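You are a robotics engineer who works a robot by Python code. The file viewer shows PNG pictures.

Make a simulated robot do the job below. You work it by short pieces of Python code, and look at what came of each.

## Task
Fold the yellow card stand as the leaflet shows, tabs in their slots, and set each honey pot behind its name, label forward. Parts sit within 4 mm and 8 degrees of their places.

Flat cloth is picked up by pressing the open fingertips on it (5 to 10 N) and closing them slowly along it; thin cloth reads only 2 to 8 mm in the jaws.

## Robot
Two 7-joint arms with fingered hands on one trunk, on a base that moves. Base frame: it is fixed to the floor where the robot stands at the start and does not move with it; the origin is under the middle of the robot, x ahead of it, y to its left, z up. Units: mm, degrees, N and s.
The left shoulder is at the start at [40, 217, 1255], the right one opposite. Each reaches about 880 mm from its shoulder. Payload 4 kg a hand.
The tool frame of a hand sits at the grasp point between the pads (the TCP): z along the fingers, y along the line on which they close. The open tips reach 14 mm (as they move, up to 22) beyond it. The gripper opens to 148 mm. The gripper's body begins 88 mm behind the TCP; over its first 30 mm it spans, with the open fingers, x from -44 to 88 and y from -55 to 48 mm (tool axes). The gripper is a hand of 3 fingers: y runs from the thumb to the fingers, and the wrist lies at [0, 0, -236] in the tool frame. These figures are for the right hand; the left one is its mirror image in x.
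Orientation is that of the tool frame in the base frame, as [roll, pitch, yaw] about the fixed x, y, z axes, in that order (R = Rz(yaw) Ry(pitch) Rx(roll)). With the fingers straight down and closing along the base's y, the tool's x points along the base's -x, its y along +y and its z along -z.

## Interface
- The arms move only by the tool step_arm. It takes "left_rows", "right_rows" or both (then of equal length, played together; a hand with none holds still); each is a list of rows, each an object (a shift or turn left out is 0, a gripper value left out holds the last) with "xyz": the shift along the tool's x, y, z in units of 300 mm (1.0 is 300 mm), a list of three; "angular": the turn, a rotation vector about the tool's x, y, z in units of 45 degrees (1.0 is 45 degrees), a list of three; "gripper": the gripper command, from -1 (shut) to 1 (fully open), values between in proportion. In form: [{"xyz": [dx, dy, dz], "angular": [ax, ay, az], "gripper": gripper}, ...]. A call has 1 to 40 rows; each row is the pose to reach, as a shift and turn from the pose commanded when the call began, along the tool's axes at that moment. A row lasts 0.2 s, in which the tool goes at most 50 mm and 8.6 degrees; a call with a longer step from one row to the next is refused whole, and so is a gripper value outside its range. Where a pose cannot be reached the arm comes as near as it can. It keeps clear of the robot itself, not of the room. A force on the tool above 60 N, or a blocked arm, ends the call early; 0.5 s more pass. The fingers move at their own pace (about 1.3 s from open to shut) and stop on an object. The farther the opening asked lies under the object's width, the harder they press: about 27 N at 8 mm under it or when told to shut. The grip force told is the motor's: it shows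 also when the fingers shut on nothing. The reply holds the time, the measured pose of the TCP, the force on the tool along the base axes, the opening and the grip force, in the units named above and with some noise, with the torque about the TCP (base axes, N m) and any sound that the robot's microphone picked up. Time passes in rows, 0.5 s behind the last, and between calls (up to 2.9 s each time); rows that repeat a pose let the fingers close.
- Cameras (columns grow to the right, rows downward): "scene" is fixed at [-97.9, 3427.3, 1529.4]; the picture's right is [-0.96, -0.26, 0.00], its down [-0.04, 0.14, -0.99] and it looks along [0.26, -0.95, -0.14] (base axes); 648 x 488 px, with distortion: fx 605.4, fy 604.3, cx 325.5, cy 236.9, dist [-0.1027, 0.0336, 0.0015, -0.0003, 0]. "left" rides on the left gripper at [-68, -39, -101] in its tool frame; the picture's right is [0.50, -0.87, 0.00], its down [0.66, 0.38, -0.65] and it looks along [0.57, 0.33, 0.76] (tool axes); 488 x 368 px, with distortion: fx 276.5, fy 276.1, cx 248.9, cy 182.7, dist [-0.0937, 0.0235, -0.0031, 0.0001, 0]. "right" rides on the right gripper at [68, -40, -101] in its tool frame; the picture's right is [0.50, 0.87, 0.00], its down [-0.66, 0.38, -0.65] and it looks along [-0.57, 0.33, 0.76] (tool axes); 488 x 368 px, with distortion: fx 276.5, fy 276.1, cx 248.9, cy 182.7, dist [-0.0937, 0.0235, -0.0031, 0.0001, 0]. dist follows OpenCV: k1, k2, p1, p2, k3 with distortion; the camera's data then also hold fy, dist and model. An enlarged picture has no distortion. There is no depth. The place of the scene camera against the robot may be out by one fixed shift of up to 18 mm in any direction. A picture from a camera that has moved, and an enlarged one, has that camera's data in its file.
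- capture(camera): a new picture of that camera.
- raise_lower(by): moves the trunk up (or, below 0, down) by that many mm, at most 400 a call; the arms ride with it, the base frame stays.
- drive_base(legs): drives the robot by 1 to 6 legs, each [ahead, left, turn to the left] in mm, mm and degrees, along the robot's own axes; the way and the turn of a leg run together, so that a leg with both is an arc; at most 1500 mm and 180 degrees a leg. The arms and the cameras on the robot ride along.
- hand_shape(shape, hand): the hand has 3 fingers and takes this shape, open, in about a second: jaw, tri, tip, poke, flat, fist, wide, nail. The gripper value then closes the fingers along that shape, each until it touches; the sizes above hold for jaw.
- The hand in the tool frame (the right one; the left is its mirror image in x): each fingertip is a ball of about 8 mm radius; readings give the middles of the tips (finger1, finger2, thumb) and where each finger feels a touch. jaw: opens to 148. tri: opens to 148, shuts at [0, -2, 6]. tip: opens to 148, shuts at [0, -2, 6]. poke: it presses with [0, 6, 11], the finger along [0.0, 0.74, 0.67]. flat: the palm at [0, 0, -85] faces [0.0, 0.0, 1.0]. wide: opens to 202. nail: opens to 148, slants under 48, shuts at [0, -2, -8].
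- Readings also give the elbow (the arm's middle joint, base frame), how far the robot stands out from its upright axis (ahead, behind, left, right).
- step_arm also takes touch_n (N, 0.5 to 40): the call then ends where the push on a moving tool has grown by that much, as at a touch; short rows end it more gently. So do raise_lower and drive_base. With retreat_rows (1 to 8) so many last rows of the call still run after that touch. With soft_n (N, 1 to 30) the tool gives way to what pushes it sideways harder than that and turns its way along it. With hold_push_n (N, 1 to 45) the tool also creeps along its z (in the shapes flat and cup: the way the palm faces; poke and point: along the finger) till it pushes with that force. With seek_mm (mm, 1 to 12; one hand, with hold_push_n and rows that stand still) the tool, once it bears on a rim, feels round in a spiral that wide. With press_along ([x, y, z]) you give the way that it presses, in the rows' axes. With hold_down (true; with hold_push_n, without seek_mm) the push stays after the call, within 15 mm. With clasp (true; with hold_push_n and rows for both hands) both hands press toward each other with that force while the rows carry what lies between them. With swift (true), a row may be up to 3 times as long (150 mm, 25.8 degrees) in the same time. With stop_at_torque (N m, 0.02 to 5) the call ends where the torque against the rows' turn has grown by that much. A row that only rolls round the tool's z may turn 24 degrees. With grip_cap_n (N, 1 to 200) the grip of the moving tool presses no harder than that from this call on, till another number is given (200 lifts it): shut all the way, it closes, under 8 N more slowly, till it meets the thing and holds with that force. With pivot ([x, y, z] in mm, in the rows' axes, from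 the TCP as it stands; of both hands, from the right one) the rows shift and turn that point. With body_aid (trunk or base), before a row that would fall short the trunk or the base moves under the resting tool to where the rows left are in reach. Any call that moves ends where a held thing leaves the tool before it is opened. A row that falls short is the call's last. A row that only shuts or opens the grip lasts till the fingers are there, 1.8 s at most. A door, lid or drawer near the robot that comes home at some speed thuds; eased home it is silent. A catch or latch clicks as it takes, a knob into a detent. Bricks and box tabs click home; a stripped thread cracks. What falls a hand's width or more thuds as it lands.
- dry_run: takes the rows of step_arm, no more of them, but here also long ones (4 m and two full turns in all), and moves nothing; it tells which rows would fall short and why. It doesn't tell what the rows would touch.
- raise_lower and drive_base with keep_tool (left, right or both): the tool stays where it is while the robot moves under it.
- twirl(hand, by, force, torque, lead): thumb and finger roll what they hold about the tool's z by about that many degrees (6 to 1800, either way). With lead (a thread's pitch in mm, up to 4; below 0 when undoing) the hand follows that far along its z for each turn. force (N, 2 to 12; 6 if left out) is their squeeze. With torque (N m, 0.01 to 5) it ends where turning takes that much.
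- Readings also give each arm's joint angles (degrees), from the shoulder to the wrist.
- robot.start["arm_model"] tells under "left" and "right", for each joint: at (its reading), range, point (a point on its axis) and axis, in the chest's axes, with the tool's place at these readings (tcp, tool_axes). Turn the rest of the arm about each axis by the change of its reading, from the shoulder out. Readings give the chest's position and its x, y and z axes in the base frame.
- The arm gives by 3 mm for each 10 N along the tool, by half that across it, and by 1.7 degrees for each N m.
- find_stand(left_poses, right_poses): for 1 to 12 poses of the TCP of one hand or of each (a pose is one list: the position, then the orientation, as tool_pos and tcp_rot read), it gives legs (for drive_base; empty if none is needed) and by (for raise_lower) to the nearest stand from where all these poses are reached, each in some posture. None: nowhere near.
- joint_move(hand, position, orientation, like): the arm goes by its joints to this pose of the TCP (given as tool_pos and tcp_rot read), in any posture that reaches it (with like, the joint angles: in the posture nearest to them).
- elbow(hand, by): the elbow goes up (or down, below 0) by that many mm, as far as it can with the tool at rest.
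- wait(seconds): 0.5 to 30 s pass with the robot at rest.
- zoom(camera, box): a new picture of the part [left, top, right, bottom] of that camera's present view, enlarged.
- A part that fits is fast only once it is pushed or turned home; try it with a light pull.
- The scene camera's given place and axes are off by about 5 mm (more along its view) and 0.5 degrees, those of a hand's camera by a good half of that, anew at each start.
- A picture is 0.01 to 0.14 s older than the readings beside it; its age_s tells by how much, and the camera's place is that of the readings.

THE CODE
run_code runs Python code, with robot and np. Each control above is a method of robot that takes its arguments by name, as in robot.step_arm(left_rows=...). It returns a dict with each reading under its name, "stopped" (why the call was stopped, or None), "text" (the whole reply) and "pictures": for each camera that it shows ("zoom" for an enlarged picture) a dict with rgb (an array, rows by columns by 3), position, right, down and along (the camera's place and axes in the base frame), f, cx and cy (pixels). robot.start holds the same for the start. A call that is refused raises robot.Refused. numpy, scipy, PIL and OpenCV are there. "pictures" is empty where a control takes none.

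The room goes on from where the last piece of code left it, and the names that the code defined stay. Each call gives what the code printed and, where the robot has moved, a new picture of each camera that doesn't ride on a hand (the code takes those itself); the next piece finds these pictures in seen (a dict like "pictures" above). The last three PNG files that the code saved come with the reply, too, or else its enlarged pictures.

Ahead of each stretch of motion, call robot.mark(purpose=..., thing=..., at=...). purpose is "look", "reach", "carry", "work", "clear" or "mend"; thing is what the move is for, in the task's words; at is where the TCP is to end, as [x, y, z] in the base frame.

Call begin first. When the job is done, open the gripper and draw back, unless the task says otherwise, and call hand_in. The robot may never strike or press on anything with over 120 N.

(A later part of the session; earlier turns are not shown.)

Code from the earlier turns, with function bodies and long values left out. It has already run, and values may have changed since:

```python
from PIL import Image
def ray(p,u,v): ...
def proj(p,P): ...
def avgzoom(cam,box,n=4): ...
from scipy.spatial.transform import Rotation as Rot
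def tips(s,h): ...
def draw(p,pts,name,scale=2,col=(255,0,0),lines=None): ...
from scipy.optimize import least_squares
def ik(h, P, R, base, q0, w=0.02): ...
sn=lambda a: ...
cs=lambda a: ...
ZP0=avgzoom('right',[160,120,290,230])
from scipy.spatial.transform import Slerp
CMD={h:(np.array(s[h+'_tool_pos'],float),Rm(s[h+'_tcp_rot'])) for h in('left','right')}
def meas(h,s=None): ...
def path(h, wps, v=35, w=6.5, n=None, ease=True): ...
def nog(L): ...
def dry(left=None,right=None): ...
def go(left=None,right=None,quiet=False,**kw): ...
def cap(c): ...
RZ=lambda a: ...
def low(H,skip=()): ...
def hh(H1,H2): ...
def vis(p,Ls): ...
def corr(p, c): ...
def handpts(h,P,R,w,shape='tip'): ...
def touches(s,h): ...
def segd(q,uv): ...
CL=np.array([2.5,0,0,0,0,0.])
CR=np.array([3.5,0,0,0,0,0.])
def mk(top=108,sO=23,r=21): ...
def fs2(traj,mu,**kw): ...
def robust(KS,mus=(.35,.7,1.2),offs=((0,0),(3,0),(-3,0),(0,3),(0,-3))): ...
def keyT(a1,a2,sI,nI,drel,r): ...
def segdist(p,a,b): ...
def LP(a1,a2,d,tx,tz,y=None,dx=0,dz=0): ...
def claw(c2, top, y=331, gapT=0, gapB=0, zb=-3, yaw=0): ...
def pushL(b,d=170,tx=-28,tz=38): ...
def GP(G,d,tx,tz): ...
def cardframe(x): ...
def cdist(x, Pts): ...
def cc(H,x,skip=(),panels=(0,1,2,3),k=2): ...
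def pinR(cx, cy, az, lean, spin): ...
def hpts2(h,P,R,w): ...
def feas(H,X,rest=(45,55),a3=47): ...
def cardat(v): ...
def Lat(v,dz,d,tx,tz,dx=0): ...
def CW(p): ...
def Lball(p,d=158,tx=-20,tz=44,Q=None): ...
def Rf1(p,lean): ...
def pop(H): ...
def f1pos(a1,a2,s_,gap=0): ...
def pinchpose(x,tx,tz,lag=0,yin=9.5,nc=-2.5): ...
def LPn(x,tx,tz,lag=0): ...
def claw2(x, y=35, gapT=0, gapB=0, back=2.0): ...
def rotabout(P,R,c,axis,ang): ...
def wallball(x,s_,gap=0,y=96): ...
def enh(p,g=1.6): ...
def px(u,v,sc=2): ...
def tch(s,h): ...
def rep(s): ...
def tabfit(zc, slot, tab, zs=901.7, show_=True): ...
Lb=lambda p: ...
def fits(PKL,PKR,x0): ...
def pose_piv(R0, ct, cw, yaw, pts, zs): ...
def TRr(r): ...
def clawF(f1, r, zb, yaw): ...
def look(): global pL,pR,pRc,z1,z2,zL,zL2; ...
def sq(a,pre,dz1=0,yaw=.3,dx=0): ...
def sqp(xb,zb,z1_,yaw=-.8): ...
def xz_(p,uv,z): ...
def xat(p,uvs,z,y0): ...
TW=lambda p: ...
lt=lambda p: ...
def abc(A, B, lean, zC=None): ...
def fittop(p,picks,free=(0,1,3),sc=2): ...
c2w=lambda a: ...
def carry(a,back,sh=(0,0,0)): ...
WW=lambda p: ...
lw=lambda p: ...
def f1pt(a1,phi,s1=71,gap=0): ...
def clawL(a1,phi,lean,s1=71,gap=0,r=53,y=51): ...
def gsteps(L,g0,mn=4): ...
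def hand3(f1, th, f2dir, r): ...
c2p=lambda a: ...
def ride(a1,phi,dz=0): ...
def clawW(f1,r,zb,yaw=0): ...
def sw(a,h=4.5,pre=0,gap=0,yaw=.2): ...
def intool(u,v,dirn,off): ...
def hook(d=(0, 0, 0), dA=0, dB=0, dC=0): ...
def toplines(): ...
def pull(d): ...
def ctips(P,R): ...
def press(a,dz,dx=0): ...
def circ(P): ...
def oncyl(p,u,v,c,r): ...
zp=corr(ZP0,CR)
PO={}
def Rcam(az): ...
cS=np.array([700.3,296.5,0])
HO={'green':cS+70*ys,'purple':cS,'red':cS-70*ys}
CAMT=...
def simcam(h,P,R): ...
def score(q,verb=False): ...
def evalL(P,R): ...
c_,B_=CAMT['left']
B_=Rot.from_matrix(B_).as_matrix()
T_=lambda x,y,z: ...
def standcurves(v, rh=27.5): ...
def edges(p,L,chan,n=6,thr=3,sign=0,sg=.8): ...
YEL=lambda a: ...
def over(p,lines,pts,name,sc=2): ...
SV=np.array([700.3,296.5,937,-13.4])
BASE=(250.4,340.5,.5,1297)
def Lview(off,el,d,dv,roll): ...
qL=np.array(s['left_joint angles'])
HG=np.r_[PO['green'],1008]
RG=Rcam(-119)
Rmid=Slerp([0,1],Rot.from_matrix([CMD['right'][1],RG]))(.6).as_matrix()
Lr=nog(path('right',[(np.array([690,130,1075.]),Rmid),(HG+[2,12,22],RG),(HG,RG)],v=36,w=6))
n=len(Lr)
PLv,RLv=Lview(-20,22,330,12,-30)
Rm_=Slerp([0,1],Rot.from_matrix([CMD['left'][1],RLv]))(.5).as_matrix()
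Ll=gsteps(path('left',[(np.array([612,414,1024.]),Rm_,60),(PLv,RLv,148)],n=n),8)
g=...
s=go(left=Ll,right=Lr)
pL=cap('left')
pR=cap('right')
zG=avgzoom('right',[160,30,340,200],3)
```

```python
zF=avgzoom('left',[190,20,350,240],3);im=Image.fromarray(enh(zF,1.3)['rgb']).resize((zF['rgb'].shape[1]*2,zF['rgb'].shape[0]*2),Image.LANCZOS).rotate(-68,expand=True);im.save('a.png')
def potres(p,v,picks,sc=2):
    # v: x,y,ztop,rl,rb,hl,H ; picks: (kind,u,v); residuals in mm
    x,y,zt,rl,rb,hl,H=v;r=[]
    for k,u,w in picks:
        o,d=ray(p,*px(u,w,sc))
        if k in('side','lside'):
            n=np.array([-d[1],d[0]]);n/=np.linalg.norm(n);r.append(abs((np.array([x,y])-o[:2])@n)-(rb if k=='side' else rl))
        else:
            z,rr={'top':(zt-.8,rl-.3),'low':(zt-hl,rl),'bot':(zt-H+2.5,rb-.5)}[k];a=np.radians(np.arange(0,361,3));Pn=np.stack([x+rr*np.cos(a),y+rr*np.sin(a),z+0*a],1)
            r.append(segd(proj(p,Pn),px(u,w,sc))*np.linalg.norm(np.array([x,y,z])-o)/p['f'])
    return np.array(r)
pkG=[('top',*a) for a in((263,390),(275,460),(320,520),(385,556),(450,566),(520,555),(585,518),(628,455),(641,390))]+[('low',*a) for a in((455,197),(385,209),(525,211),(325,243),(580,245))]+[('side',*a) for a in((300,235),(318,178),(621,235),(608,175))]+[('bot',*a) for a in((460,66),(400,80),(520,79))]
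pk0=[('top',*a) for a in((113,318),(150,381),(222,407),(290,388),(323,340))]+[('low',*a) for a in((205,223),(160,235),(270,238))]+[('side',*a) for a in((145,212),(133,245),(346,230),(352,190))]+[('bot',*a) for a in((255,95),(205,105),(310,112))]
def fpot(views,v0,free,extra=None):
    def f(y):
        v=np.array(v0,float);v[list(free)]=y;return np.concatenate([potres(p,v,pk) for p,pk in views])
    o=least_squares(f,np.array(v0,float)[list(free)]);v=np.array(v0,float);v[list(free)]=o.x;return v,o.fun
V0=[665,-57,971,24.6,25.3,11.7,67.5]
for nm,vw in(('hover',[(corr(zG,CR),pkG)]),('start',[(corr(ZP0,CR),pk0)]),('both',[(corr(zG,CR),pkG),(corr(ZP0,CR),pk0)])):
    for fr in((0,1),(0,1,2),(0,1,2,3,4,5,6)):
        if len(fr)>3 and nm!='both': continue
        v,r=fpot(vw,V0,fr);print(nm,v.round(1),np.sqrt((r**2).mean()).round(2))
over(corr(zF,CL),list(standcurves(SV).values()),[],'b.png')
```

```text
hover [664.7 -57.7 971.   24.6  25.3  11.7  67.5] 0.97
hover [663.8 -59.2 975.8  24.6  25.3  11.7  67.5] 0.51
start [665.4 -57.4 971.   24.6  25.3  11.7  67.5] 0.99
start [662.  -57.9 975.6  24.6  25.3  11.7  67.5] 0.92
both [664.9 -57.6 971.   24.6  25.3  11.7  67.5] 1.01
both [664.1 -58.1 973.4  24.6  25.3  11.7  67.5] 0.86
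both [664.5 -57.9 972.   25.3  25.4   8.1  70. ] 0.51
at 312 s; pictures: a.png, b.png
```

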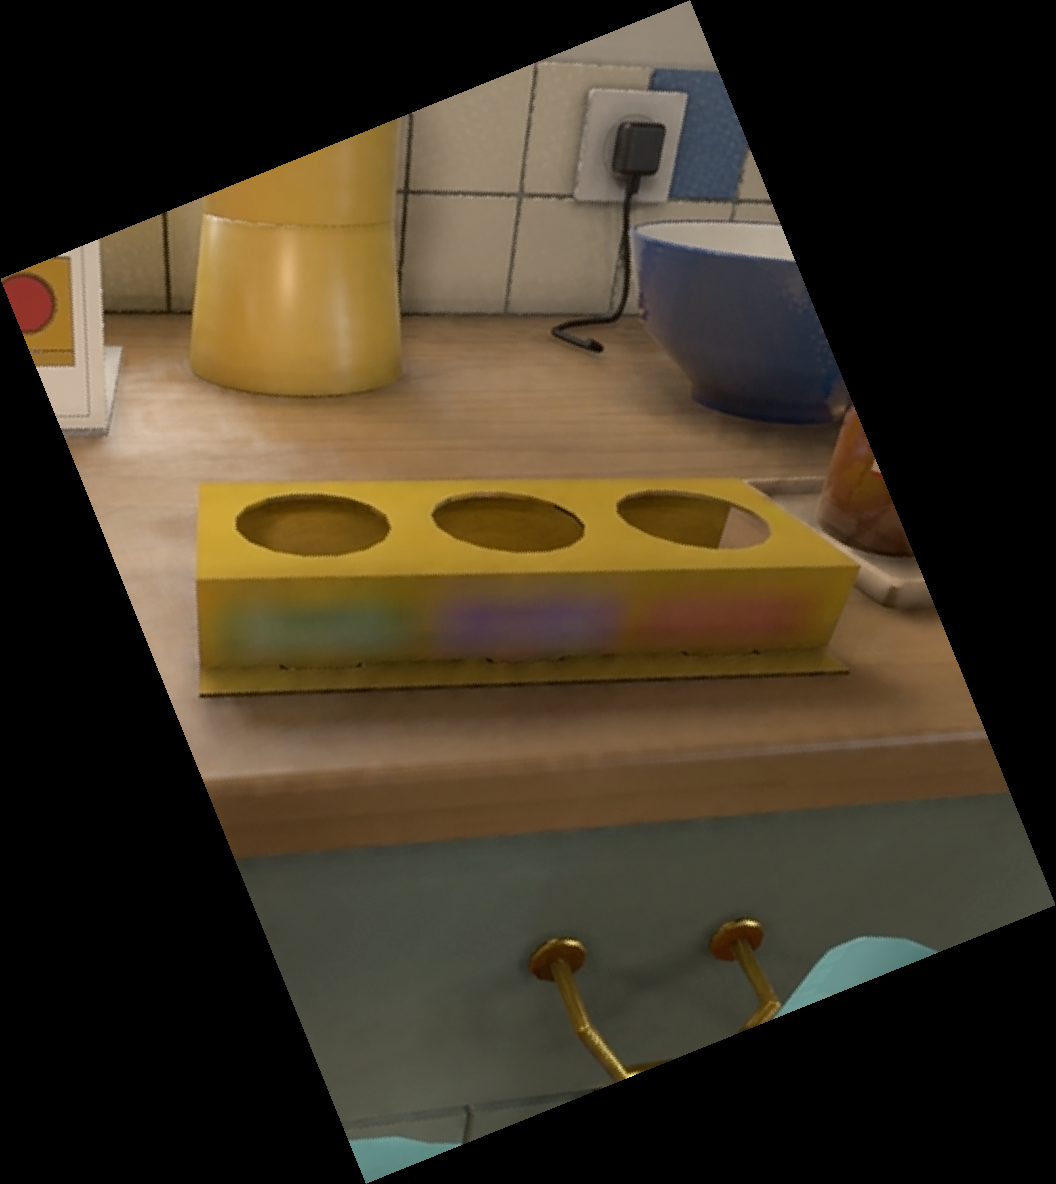

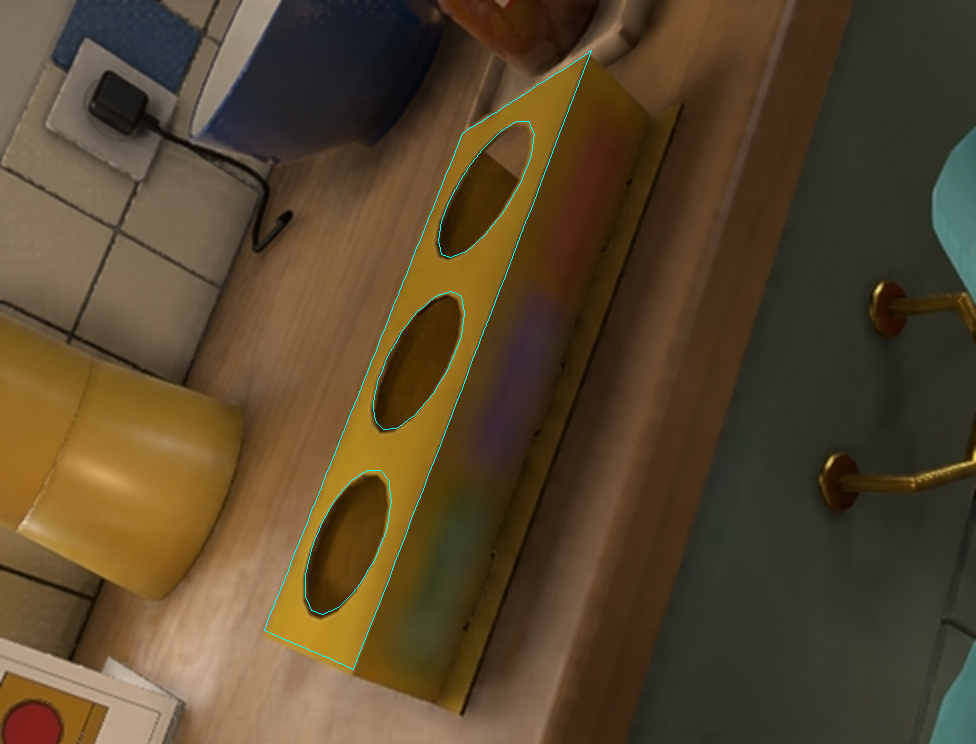

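```python
g_=np.array([664.5,-57.9]);zg=corr(zG,CR);vh,_=fpot([(zg,pkG)],[665,-57,972,25.3,25.4,8.1,70],(0,1));print(vh.round(1),_.round(1))
print('green right edge',[oncyl(zg,*px(*a),vh[:2],25.5) for a in((409,131),(406,150),(403,168))])
v0,_=fpot([(zp,pk0)],[665,-57,972,25.3,25.4,8.1,70],(0,1));print(v0.round(1))
print('green left edge (start view)',[oncyl(zp,*px(*a),v0[:2],25.5) for a in((304,183),(300,202),(295,222))])
print('text ends', oncyl(zg,*px(432,142),vh[:2],25.5),oncyl(zp,*px(292,192),v0[:2],25.5))
zP=avgzoom('right',[200,130,340,300],3);draw(enh(zP,1.3),None,'a.png',2)
zG2=avgzoom('right',[215,40,295,100],4);draw(enh(zG2,1.4),None,'b.png',2)
zRed=avgzoom('left',[225,0,325,60],3);draw(enh(zRed,1.3),None,'r.png',2)
```

```text
[664.5 -58.1 972.   25.3  25.4   8.1  70. ] [-0.   0.6  0.7  0.5  0.2  0.1 -0.  -0.4 -0.3 -0.1 -0.2 -0.1 -0.1 -0.2
  0.   0.   0.9  1.   0.4  0.2  0.5]
green right edge [(255.7, 936.1, np.True_), (255.8, 944.3, np.True_), (255.8, 951.6, np.True_)]
[664.5 -57.6 972.   25.3  25.4   8.1  70. ]
green left edge (start view) [(165.0, 935.6, np.True_), (164.5, 943.8, np.True_), (164.4, 952.4, np.True_)]
text ends (247.7, 943.2, np.True_) (170.5, 942.1, np.True_)
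at 312 s; pictures: a.png, b.png, r.png
```

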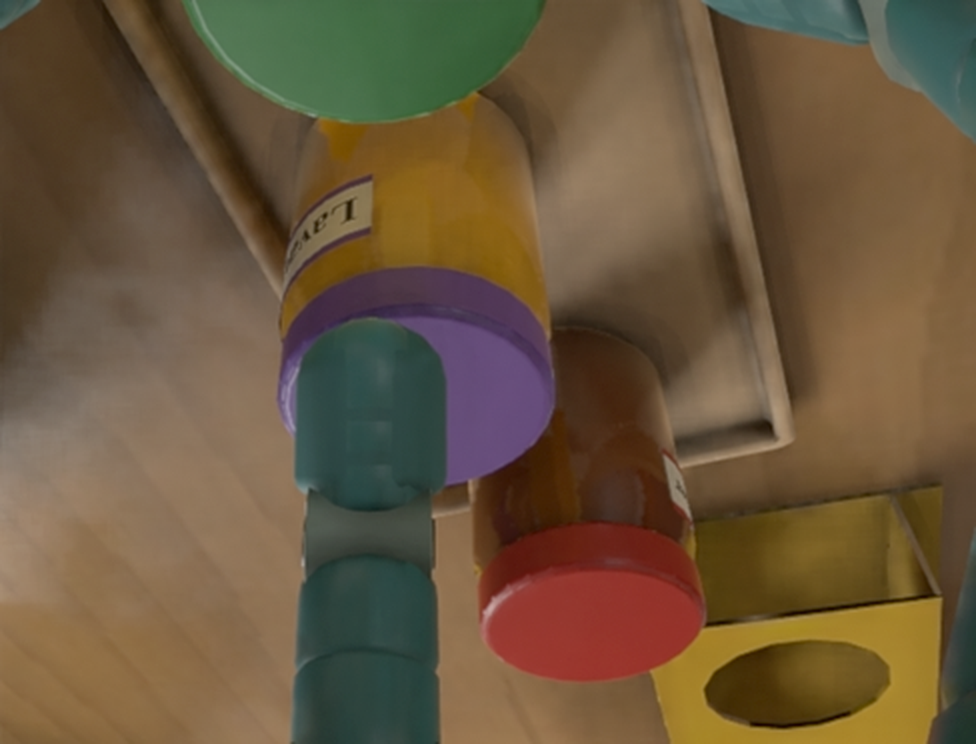

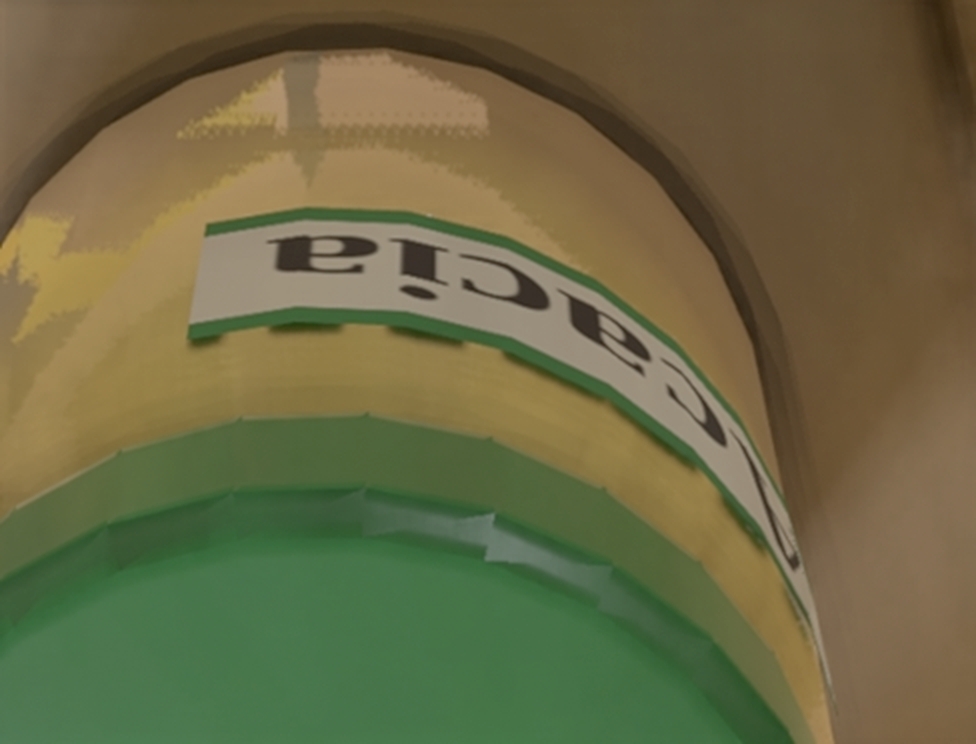

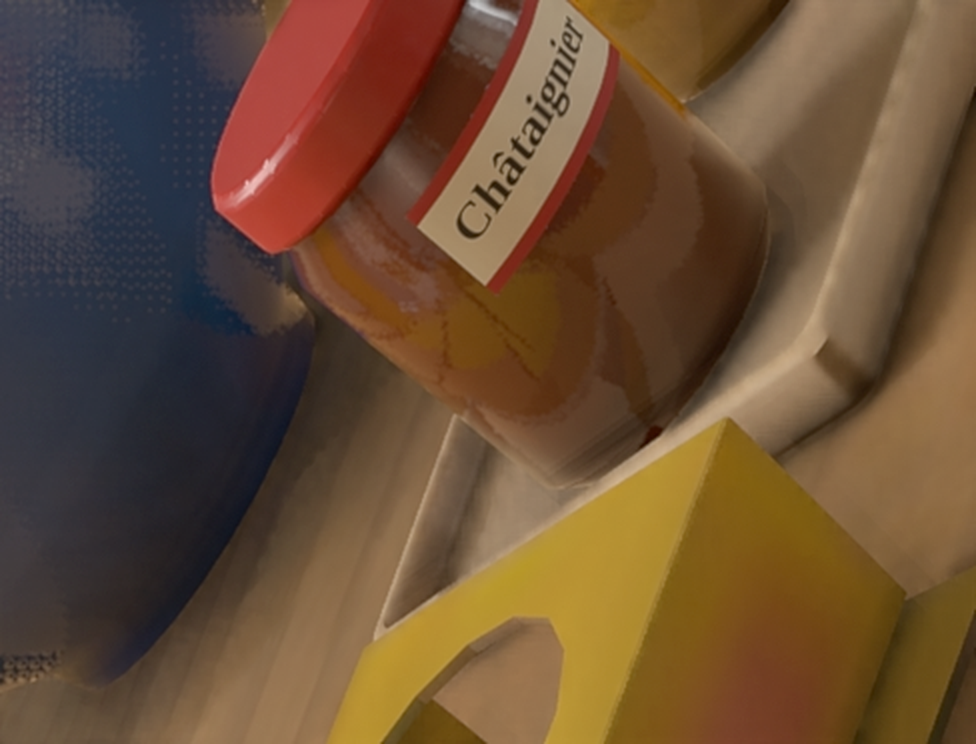

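```python
P,R=meas('right');print((R.T@(np.array(zG['position'])-P)).round(1),(CMD['right'][0]-P).round(1),np.degrees(Rot.from_matrix(R.T@CMD['right'][1]).as_rotvec()).round(2))
CMD['right']=(P,Rot.from_matrix([R,CMD['right'][1]]).mean().as_matrix())
LAB={'green':210.2,'red':150.4};PO['green']=np.array([664.9,-57.3])
GP=np.r_[PO['green'],970.5];RG=Rcam(-119)
robot.mark(purpose='reach',thing='honey pot Acacia (green)',at=[float(a) for a in GP])
Lr=nog(path('right',[(GP+[0,0,14],RG),(GP,RG)],v=9));print(len(Lr))
s=go(right=Lr)
zG3=avgzoom('right',[150,50,350,250],2);draw(zG3,None,'a.png',2)
pR=cap('right');draw(pR,None,'r.png',2)
```

```text
[  69.6  -39.9 -101.1] [-1.4 -3.  -2. ] [0.1  0.3  0.27]
6
t 313.8 stopped: None
  right pos [664.2, -61.2, 968.5] rot [179.8, 0.3, -149.6] F [-0.4, -0.7, 1.1] M [0.02, -0.02, 0.0] w 71.5 gf 0.0
    tips [[38.5, 22.1, 5.7], [-38.1, 22.4, 5.9], [0.2, -42.4, 6.2]] q [103.1, 68.7, -124.7, 110.1, -115.7, 79.1, 78.3]
  > right joints allow a turn about the tool's z of: [100.0, -250.0]
at 314 s; pictures: scene, a.png, r.png
```

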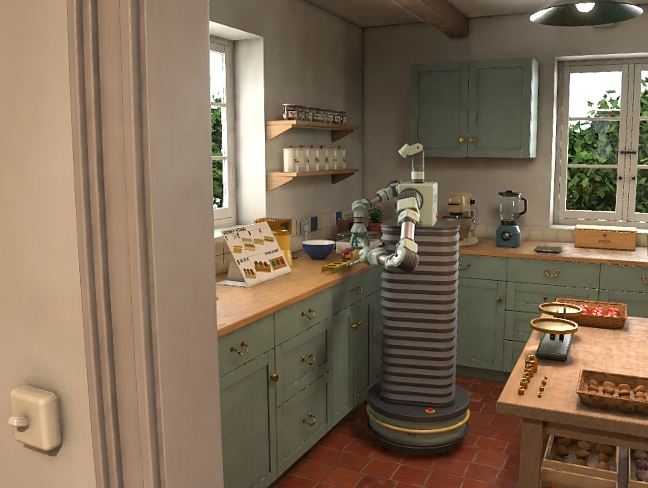

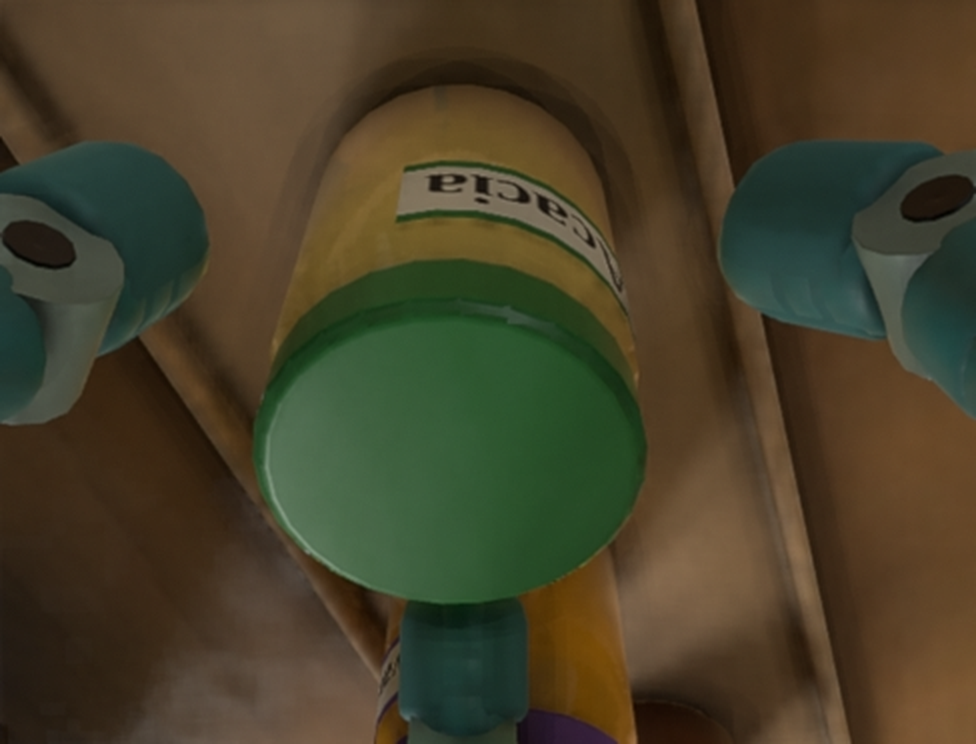

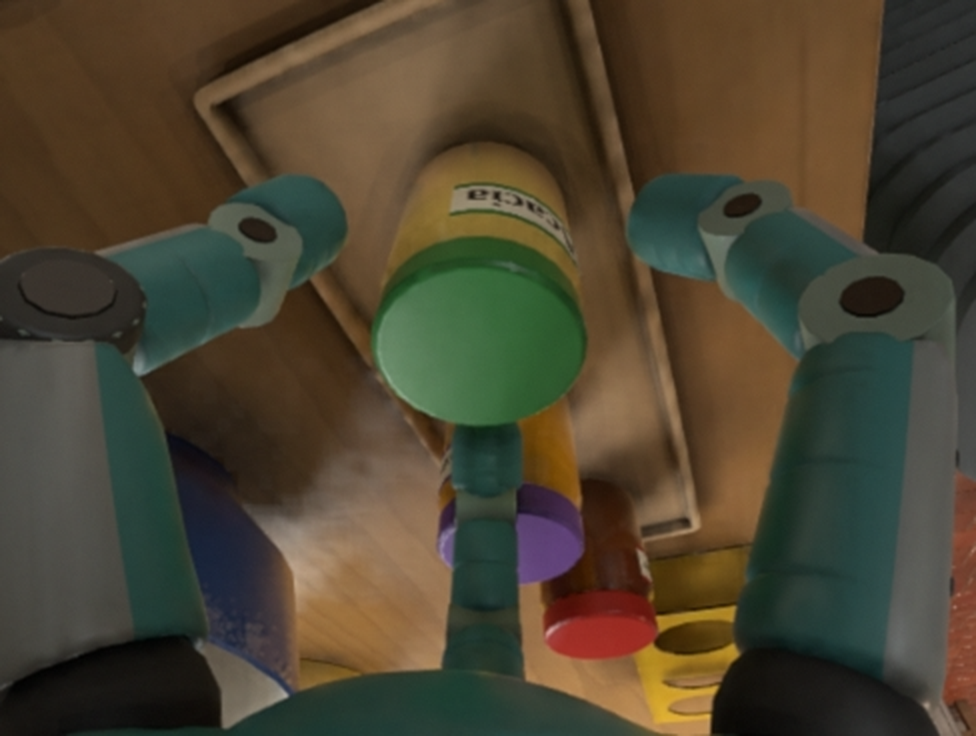

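```python
def tcpof(p,R,h='right'): return np.array(p['position'])-R@CAMT[h][0]
pk3=[('top',*a) for a in((254,445),(266,510),(312,562),(380,594),(450,604),(525,593),(590,558),(635,505),(647,445))]+[('low',*a) for a in((455,259),(385,269),(525,271),(318,302),(580,304))]+[('side',*a) for a in((290,285),(313,215),(625,290),(609,215))]+[('bot',*a) for a in((455,84),(395,98),(520,97))]
z3=corr(zG3,CR);P,R=meas('right')
for fr in((0,1),(0,1,2)):
    v,r=fpot([(z3,pk3)],[665,-57,972,25.3,25.4,8.1,70],fr);T=tcpof(zG3,R);print(v.round(1),r.std().round(2),'tcp',T.round(1),'pot top - tcp',(v[:3]-T).round(1),'tool',(R.T@(v[:3]-T)).round(1))
v1,r=fpot([(zg,pkG)],[665,-57,972,25.3,25.4,8.1,70],(0,1,2));print(v1.round(1),(v1[:3]-tcpof(zG,RG)).round(1))
print([oncyl(z3,*px(*a),v[:2],25.5) for a in((404,167),(396,221))])
draw(z3,tips(s,'right')-P+T,'a.png',2)
```

```text
[665.3 -58.6 972.   25.3  25.4   8.1  70. ] 0.29 tcp [663.2 -59.6 969.3] pot top - tcp [2.1 1.1 2.7] tool [-2.3 -0.1 -2.7]
[665.  -58.9 972.9  25.3  25.4   8.1  70. ] 0.27 tcp [663.2 -59.6 969.3] pot top - tcp [1.8 0.7 3.6] tool [-1.9 -0.3 -3.6]
[664.2 -58.5 973.2  25.3  25.4   8.1  70. ] [ -0.8  -3.  -36.5]
[(255.8, 936.9, np.True_), (255.9, 953.3, np.True_)]
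at 314 s; pictures: a.png
```

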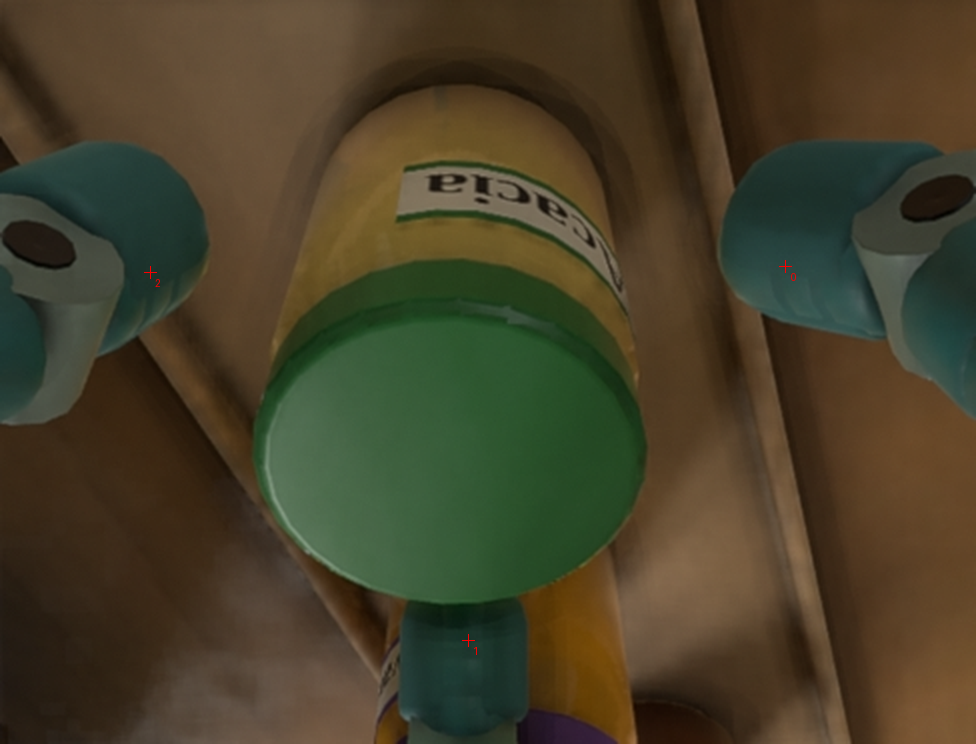

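```python
P0,R0=CMD['right'];d=np.array([2.5,2.3,2.2])
Lr=[(P0+d*.6,R0,64),(P0+d,R0,56),(P0+d,R0,0),(P0+d,R0,0)]
s=go(right=Lr,grip_cap_n=14);print(touches(s,'right'),s['right_fingertips']);print(circ(s['right_fingertips']))
zG4=avgzoom('right',[150,50,350,250],2);draw(zG4,None,'a.png',2)
```

```text
t 316.0 stopped: None
  right pos [665.7, -55.9, 969.3] rot [179.8, 0.3, -149.6] F [-0.8, -0.6, -0.3] M [-0.02, -0.02, 0.02] w 45.9 gf 14.2
    tips [[24.8, 15.7, 5.2], [-26.1, 16.0, 5.6], [0.4, -30.0, 5.5]] q [103.0, 68.2, -124.5, 110.1, -115.7, 79.2, 78.7]
  > left_mean force: [-0.17, 0.1, 0.02]
  > right_mean force: [0.29, -0.05, 0.22]
  > right_touch: [[21.0, 12.2, 5.3], [-21.5, 12.7, 6.1], [-1.5, -24.7, 3.8]]
  > right joints allow a turn about the tool's z of: [100.0, -250.0]
[array([641.4, -56. , 963.9]), array([677.8, -34. , 963.4]), array([679.5, -76.4, 965.4])] [[24.8, 15.7, 5.2], [-26.1, 16.0, 5.6], [0.4, -30.0, 5.5]]
(array([-0.74, -0.03]), np.float64(29.99616321110402))
at 316 s; pictures: scene, a.png
```

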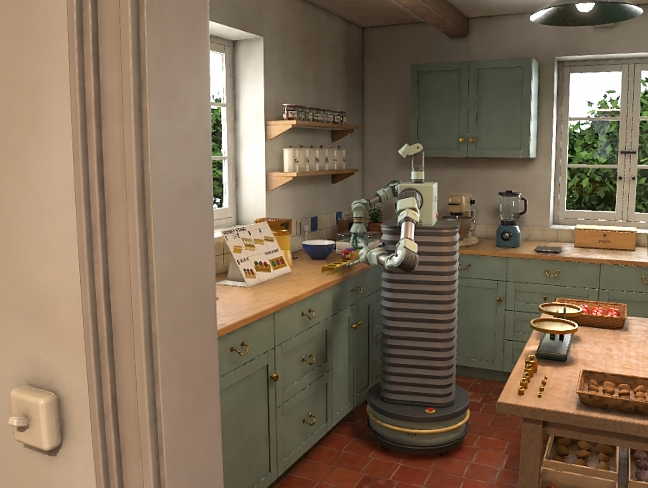

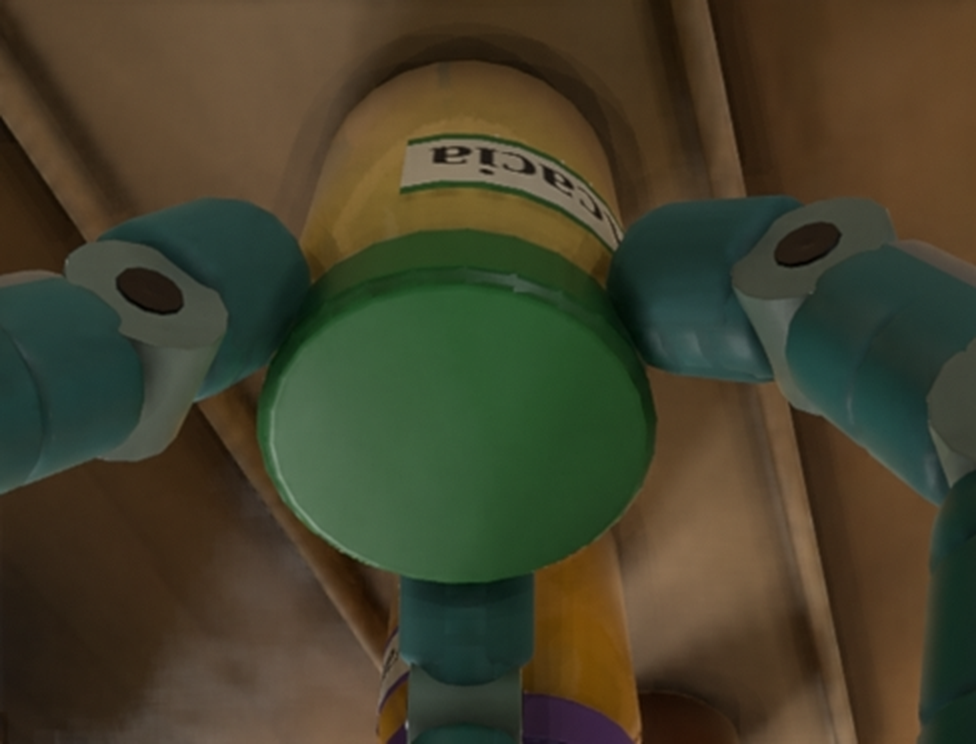

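```python
pk4=[('top',*a) for a in((257,420),(270,487),(316,540),(385,573),(455,582),(530,571),(597,535),(642,482),(655,420))]+[('low',*a) for a in((460,228),(390,239),(530,240))]+[('side',*a) for a in((305,215),(318,183),(622,215),(611,178))]+[('bot',*a) for a in((460,61),(400,75),(525,74))]
z4=corr(zG4,CR);P,R=meas('right');v,r=fpot([(z4,pk4)],[665,-57,972,25.3,25.4,8.1,70],(0,1,2));T=tcpof(zG4,R)
print(v.round(1),'tool',(R.T@(v[:3]-T)).round(1),circ([[21,12.2],[-21.5,12.7],[-1.5,-24.7]]),[oncyl(z4,*px(*a),v[:2],25.5) for a in((408,140),(400,193))])
def camaz(R): v=R@np.array([68,-40,0]);return np.degrees(np.arctan2(v[1],v[0]))
print('cam az',camaz(R),camaz(CMD['right'][1]),(CMD['right'][0]-P).round(1))
P0,R0=CMD['right'];FRONT=166.6
def carry(k,turn,via):
    P0,R0=CMD['right'];Rt=lambda f:RZ(turn*f)@R0;E=HO[k]+[0,0,1012]-Rt(1)@np.array([*OFF,0])
    return E,[(P0+[0,0,45],Rt(.04))]+[(np.array(a[:3],float),Rt(a[3])) for a in via]+[(E+[0,-6,14],Rt(.98)),(E,Rt(1))]
OFF=(-.6,0)
E,wp=carry('green',FRONT-LAB['green'],[(670,-25,1058,.14),(694,170,1064,.55),(712,325,1048,.9)])
Lr=nog(path('right',wp,v=30));print(len(Lr),E.round(1))
def potclear(Lr,others,dz=67):
    m=1e9
    for P,_,_ in Lr:
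        for c in others: m=min(m,max(np.linalg.norm(P[:2]-c[:2])-51,P[2]-dz-972.5))
    return round(m,1)
print(potclear(Lr,[PO['purple'],PO['red']]));t=dry(right=Lr)
```

```text
[663.8 -57.8 972.2  25.3  25.4   8.1  70. ] tool [ 1.4 -1.3 -2.6] (array([-0.4 , -0.06]), np.float64(24.661990643270837)) [(256.0, 936.3, np.True_), (256.2, 952.9, np.True_)]
cam az -119.13399518634118 -118.99999999999997 [1.7 0.9 3.4]
20 [ 715.9  364.7 1012. ]
14.6
every row is in reach
right fingertips at the last pose, as now bent (base frame): [[694.0, 383.0, 1006.0], [744.0, 373.0, 1005.0], [708.0, 334.0, 1006.0]]
at 316 s; pictures: scene
```

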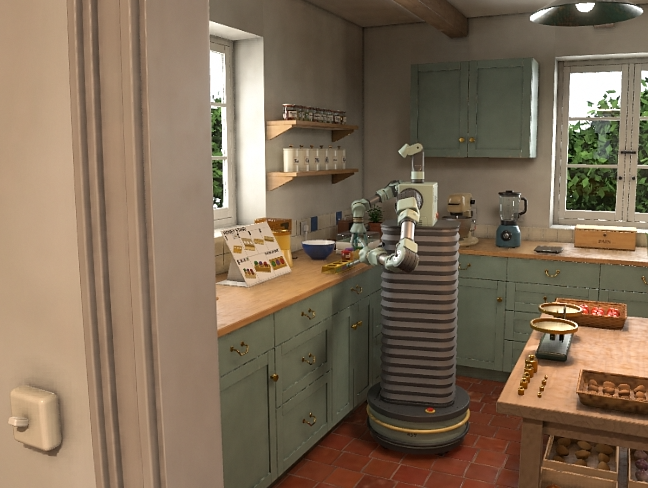

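```python
CMD['right']=(CMD['right'][0]-np.array([1.4,2,2.3]),CMD['right'][1]);ZGRASP=CMD['right'][0][2]
E,wp=carry('green',FRONT-LAB['green'],[(670,-25,1058,.14),(694,170,1064,.55),(712,325,1048,.9)])
Lr=nog(path('right',wp,v=28))
robot.mark(purpose='carry',thing='honey pot Acacia (green)',at=[float(E[0]),float(E[1]),968.])
s=go(right=Lr+[Lr[-1]]*2);print((CMD['right'][0]-meas('right')[0]).round(1),camaz(meas('right')[1]))
zH=avgzoom('right',[130,20,370,250],3);draw(zH,None,'r.png',2)
zLh=avgzoom('left',[150,120,290,240],3);draw(enh(zLh,1.2),None,'a.png',2)
```

```text
t 321.7 stopped: None
  right pos [715.6, 365.6, 1013.1] rot [179.9, 0.0, 167.0] F [-0.6, -0.3, -1.6] M [0.02, 0.01, -0.02] w 45.3 gf 14.5
    tips [[25.6, 14.8, 5.9], [-26.1, 14.9, 6.5], [-0.8, -29.9, 5.8]] q [93.8, 9.2, -103.9, 94.0, -114.3, 91.0, 160.5]
  > left_mean force: [-0.12, 0.12, -0.03]
  > right_mean force: [0.27, 0.11, -2.11]
  > right_touch: [[20.0, 11.5, 5.9], [-21.8, 12.8, 6.4], [-1.0, -24.7, 6.1]]
  > right joints allow a turn about the tool's z of: [40.0, -330.0]
[ 0.3 -0.9 -1.1] -162.53449321755988
at 322 s; pictures: scene, r.png, a.png
```

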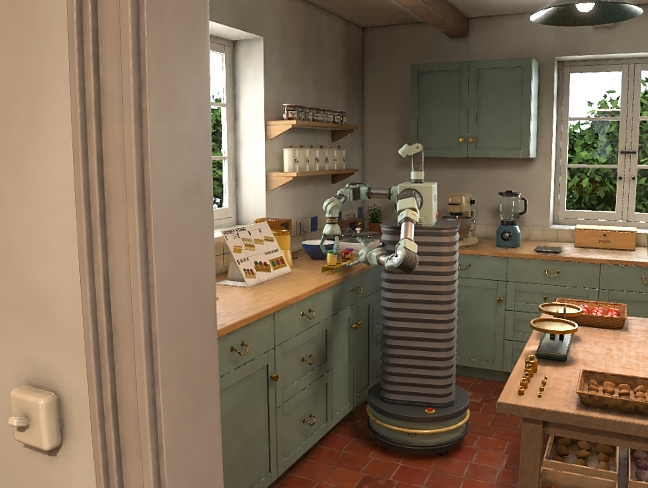

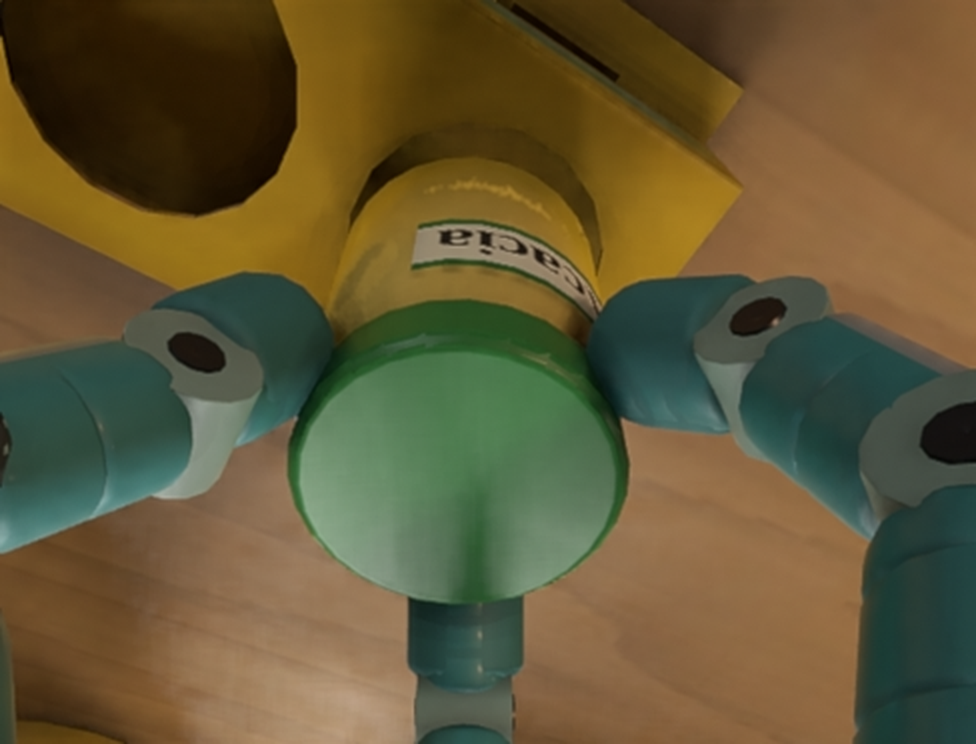

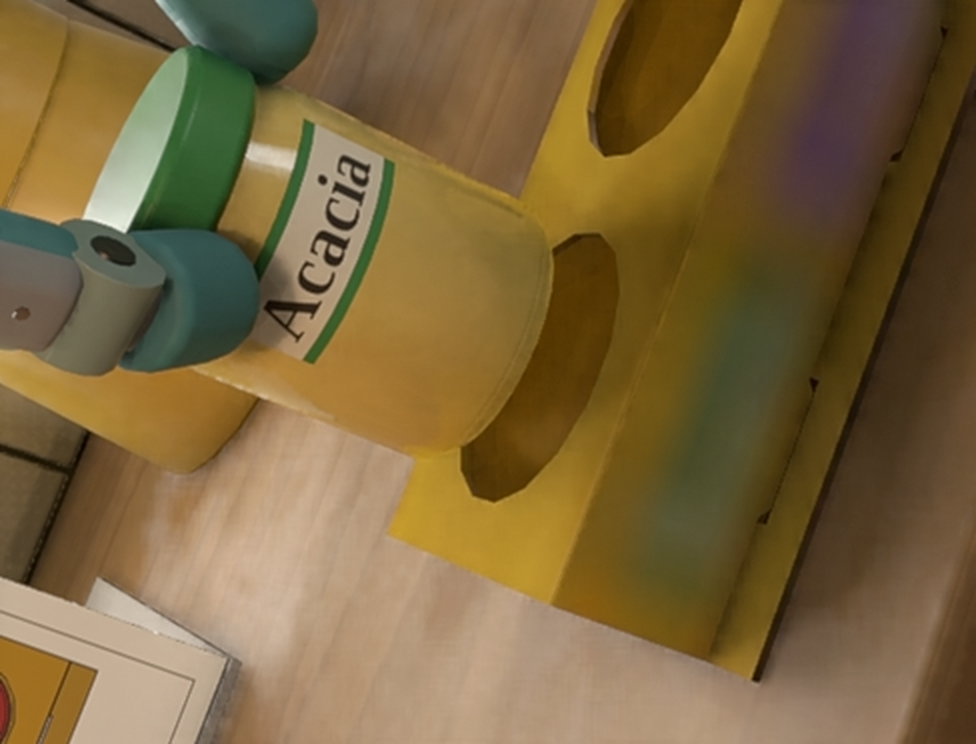

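```python
def standres(p,sv,picks,sc=2):
    C=standcurves(sv);r=[]
    for names,u,w in picks:
        for nm in names.split('+'):
            Pv=vis(p,[C[nm]]);Pn=Pv[0] if Pv else C[nm];r.append(segd(proj(p,Pn),px(u,w,sc))*np.linalg.norm(Pn.mean(0)-p['position'])/p['f'])
    return np.array(r)
K=lambda k,*a:[(k,*b) for b in a]
PV=[25.0,25.4,9.5,69.5]
def joint(pl,sL,qL_,pr,sR,qR_,k,z0=1014,verb=True):
    def f(y):
        sv=y[:4];pv=np.r_[y[4:7],y[10:14]];p2=dict(pr);p2['position']=pr['position']+y[7:10]
        return np.r_[standres(pl,sv,sL),potres(pl,pv,qL_),standres(p2,sv,sR),potres(p2,pv,qR_),(y[:4]-SV)/[2,2,1,1],y[7:10]/5,(y[10:14]-PV)/[.7,.7,2,2]]
    o=least_squares(f,np.r_[SV,HO[k][:2],z0,0,0,0,PV],loss='soft_l1',f_scale=.5);y=o.x
    h=y[:2]+RZ(y[3])[:2,1]*{'green':70,'purple':0,'red':-70}[k]
    print('stand',y[:4].round(1),'pot',y[4:7].round(1),'Rcam shift',y[7:10].round(1),'shape',y[10:].round(1),'rms',np.sqrt((o.fun**2).mean()).round(2),'hole - pot',(h-y[4:6]).round(1),'bottom over top',(y[6]-y[13]-y[2]).round(1))
    return y,h-y[4:6]
sL=K('hL',(461,450),(463,478),(474,497),(494,501),(520,488),(551,459),(584,407),(608,350),(619,290),(615,252),(602,234),(580,234),(555,247))+K('hM',(588,110),(591,140),(605,156),(630,155),(665,130),(700,80),(740,0),(600,55),(626,0))+K('c2+tL',(389,536))+K('c3+tL',(552,604))+K('c3',(660,325),(780,0))+K('c2',(598,0),(520,195))
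qL_=K('side',(350,113),(480,185),(230,385),(380,440))+K('bot',(554,270),(540,345),(500,408))+K('top',(87,210),(115,140),(155,75))+K('low',(254,90),(245,150),(218,222))
sR=K('hL',(351,215),(372,172),(400,146),(440,128),(485,126),(528,138),(568,163),(596,205),(603,250))+K('hM',(7,20),(12,75),(40,130),(90,185),(145,209),(196,215),(243,204),(280,172),(297,125),(297,60),(278,0))+K('c3+tL',(743,187))+K('tL',(678,275))+K('c2',(0,207),(172,289))
qR_=K('top',(288,465),(299,520),(338,565),(400,595),(460,603),(525,593),(580,562),(618,515),(629,465))+K('low',(462,298),(400,309),(530,313))+K('side',(333,290),(345,245),(600,285),(592,250))+K('bot',(465,156),(410,168),(525,170))
pl=corr(zLh,CL);pr=corr(zH,CR);y,dh=joint(pl,sL,qL_,pr,sR,qR_,'green')
print('label',[oncyl(pl,*px(*a),y[4:6],25.6) for a in((305,120),(395,162),(314,363),(255,338))],'front',180+y[3])
def potlines(y):
    a=np.radians(np.arange(0,361,6));c=lambda r,z:np.stack([y[4]+r*np.cos(a),y[5]+r*np.sin(a),z+0*a],1)
    return [c(y[10],y[6]),c(y[10],y[6]-y[12]),c(y[11],y[6]-y[13]+2.5)]
over(pl,list(standcurves(y[:4]).values())+potlines(y),[],'a.png');p2=dict(pr);p2['position']=pr['position']+y[7:10];over(p2,list(standcurves(y[:4]).values())+potlines(y),[],'r.png')
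```

```text
stand [700.2 298.4 937.2 -13.5] pot [ 717.4  365.1 1018.9] Rcam shift [ 3.7 -1.1  3.3] shape [24.8 25.6 11.4 72.1] rms 0.47 hole - pot [-0.8  1.3] bottom over top 9.6
label [(211.5, 999.0, np.True_), (212.9, 982.2, np.True_), (121.8, 982.1, np.True_), (121.9, 992.8, np.True_)] front 166.45809755772106
at 322 s; pictures: a.png, r.png
```

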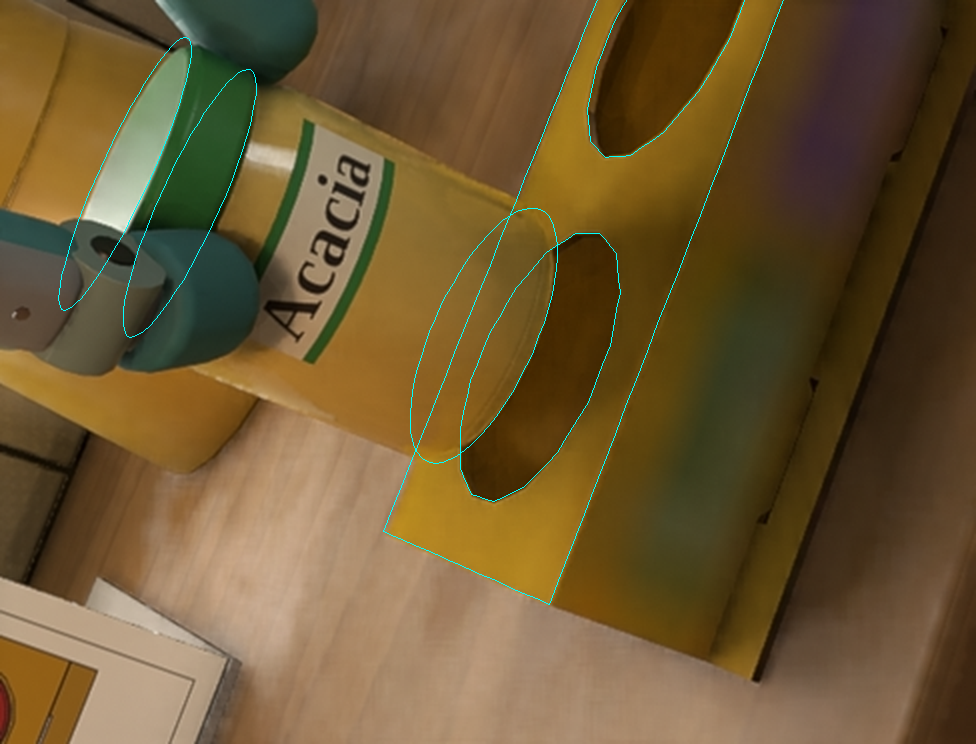

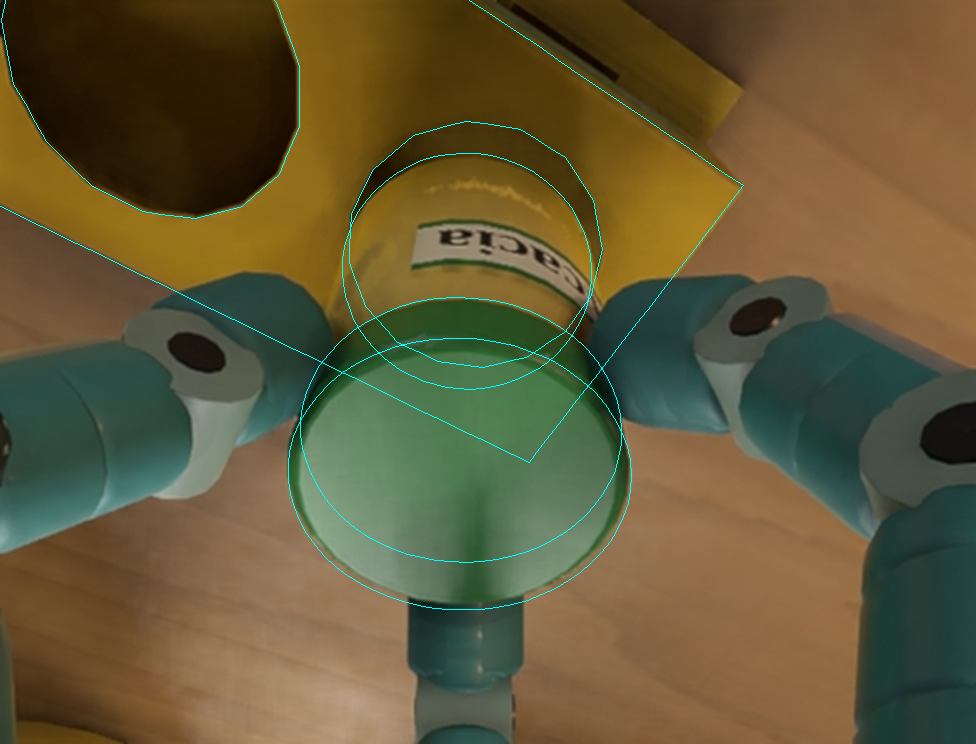

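```python
def lower(dh,depth=48,dyaw=0):
    P0,R0=CMD['right'];R1=RZ(dyaw)@R0;d=np.r_[dh,0]
    zs=[2,5,9,13,17.5,22,26.5,31,35,38.5,41.5,43.5,45,46.5,48];zs=[z*depth/48 for z in zs]
    return [(P0+d*min(1,(i+1)/2)-[0,0,z],R1 if i else RZ(dyaw/2)@R0,None) for i,z in enumerate(zs)]
zs0=meas('right')[0][2]
s=go(right=lower([-.8,1.2]),touch_n=3);print(zs0-meas('right')[0][2])
zLh=avgzoom('left',[170,120,310,240],3);draw(enh(zLh,1.2),None,'a.png',2)
zH=avgzoom('right',[130,20,370,250],2);draw(zH,None,'r.png',2)
```

```text
t 325.6 stopped: stopped in row 15 (right hand): the force on the tool changed by as much as was asked; the commanded pose now lies on the row's line, as far along as the tool got
  right pos [715.2, 367.4, 967.1] rot [179.9, 0.0, 167.0] F [-0.4, 0.3, -0.5] M [-0.02, 0.01, 0.02] w 45.3 gf 14.2
    tips [[24.9, 14.0, 5.9], [-25.7, 15.4, 6.5], [-0.8, -29.9, 5.8]] q [89.0, 8.5, -105.9, 92.0, -117.5, 87.8, 161.7]
  > right_touch: [[20.0, 12.0, 6.5], [-21.9, 12.7, 6.5], [-0.6, -24.9, 6.4]]
  > right joints allow a turn about the tool's z of: [40.0, -340.0]
  > stopped in row 15 (right hand): the force on the tool changed by as much as was asked; the commanded pose now lies on the row's line, as far along as the tool got
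46.0
at 326 s; pictures: scene, a.png, r.png
```

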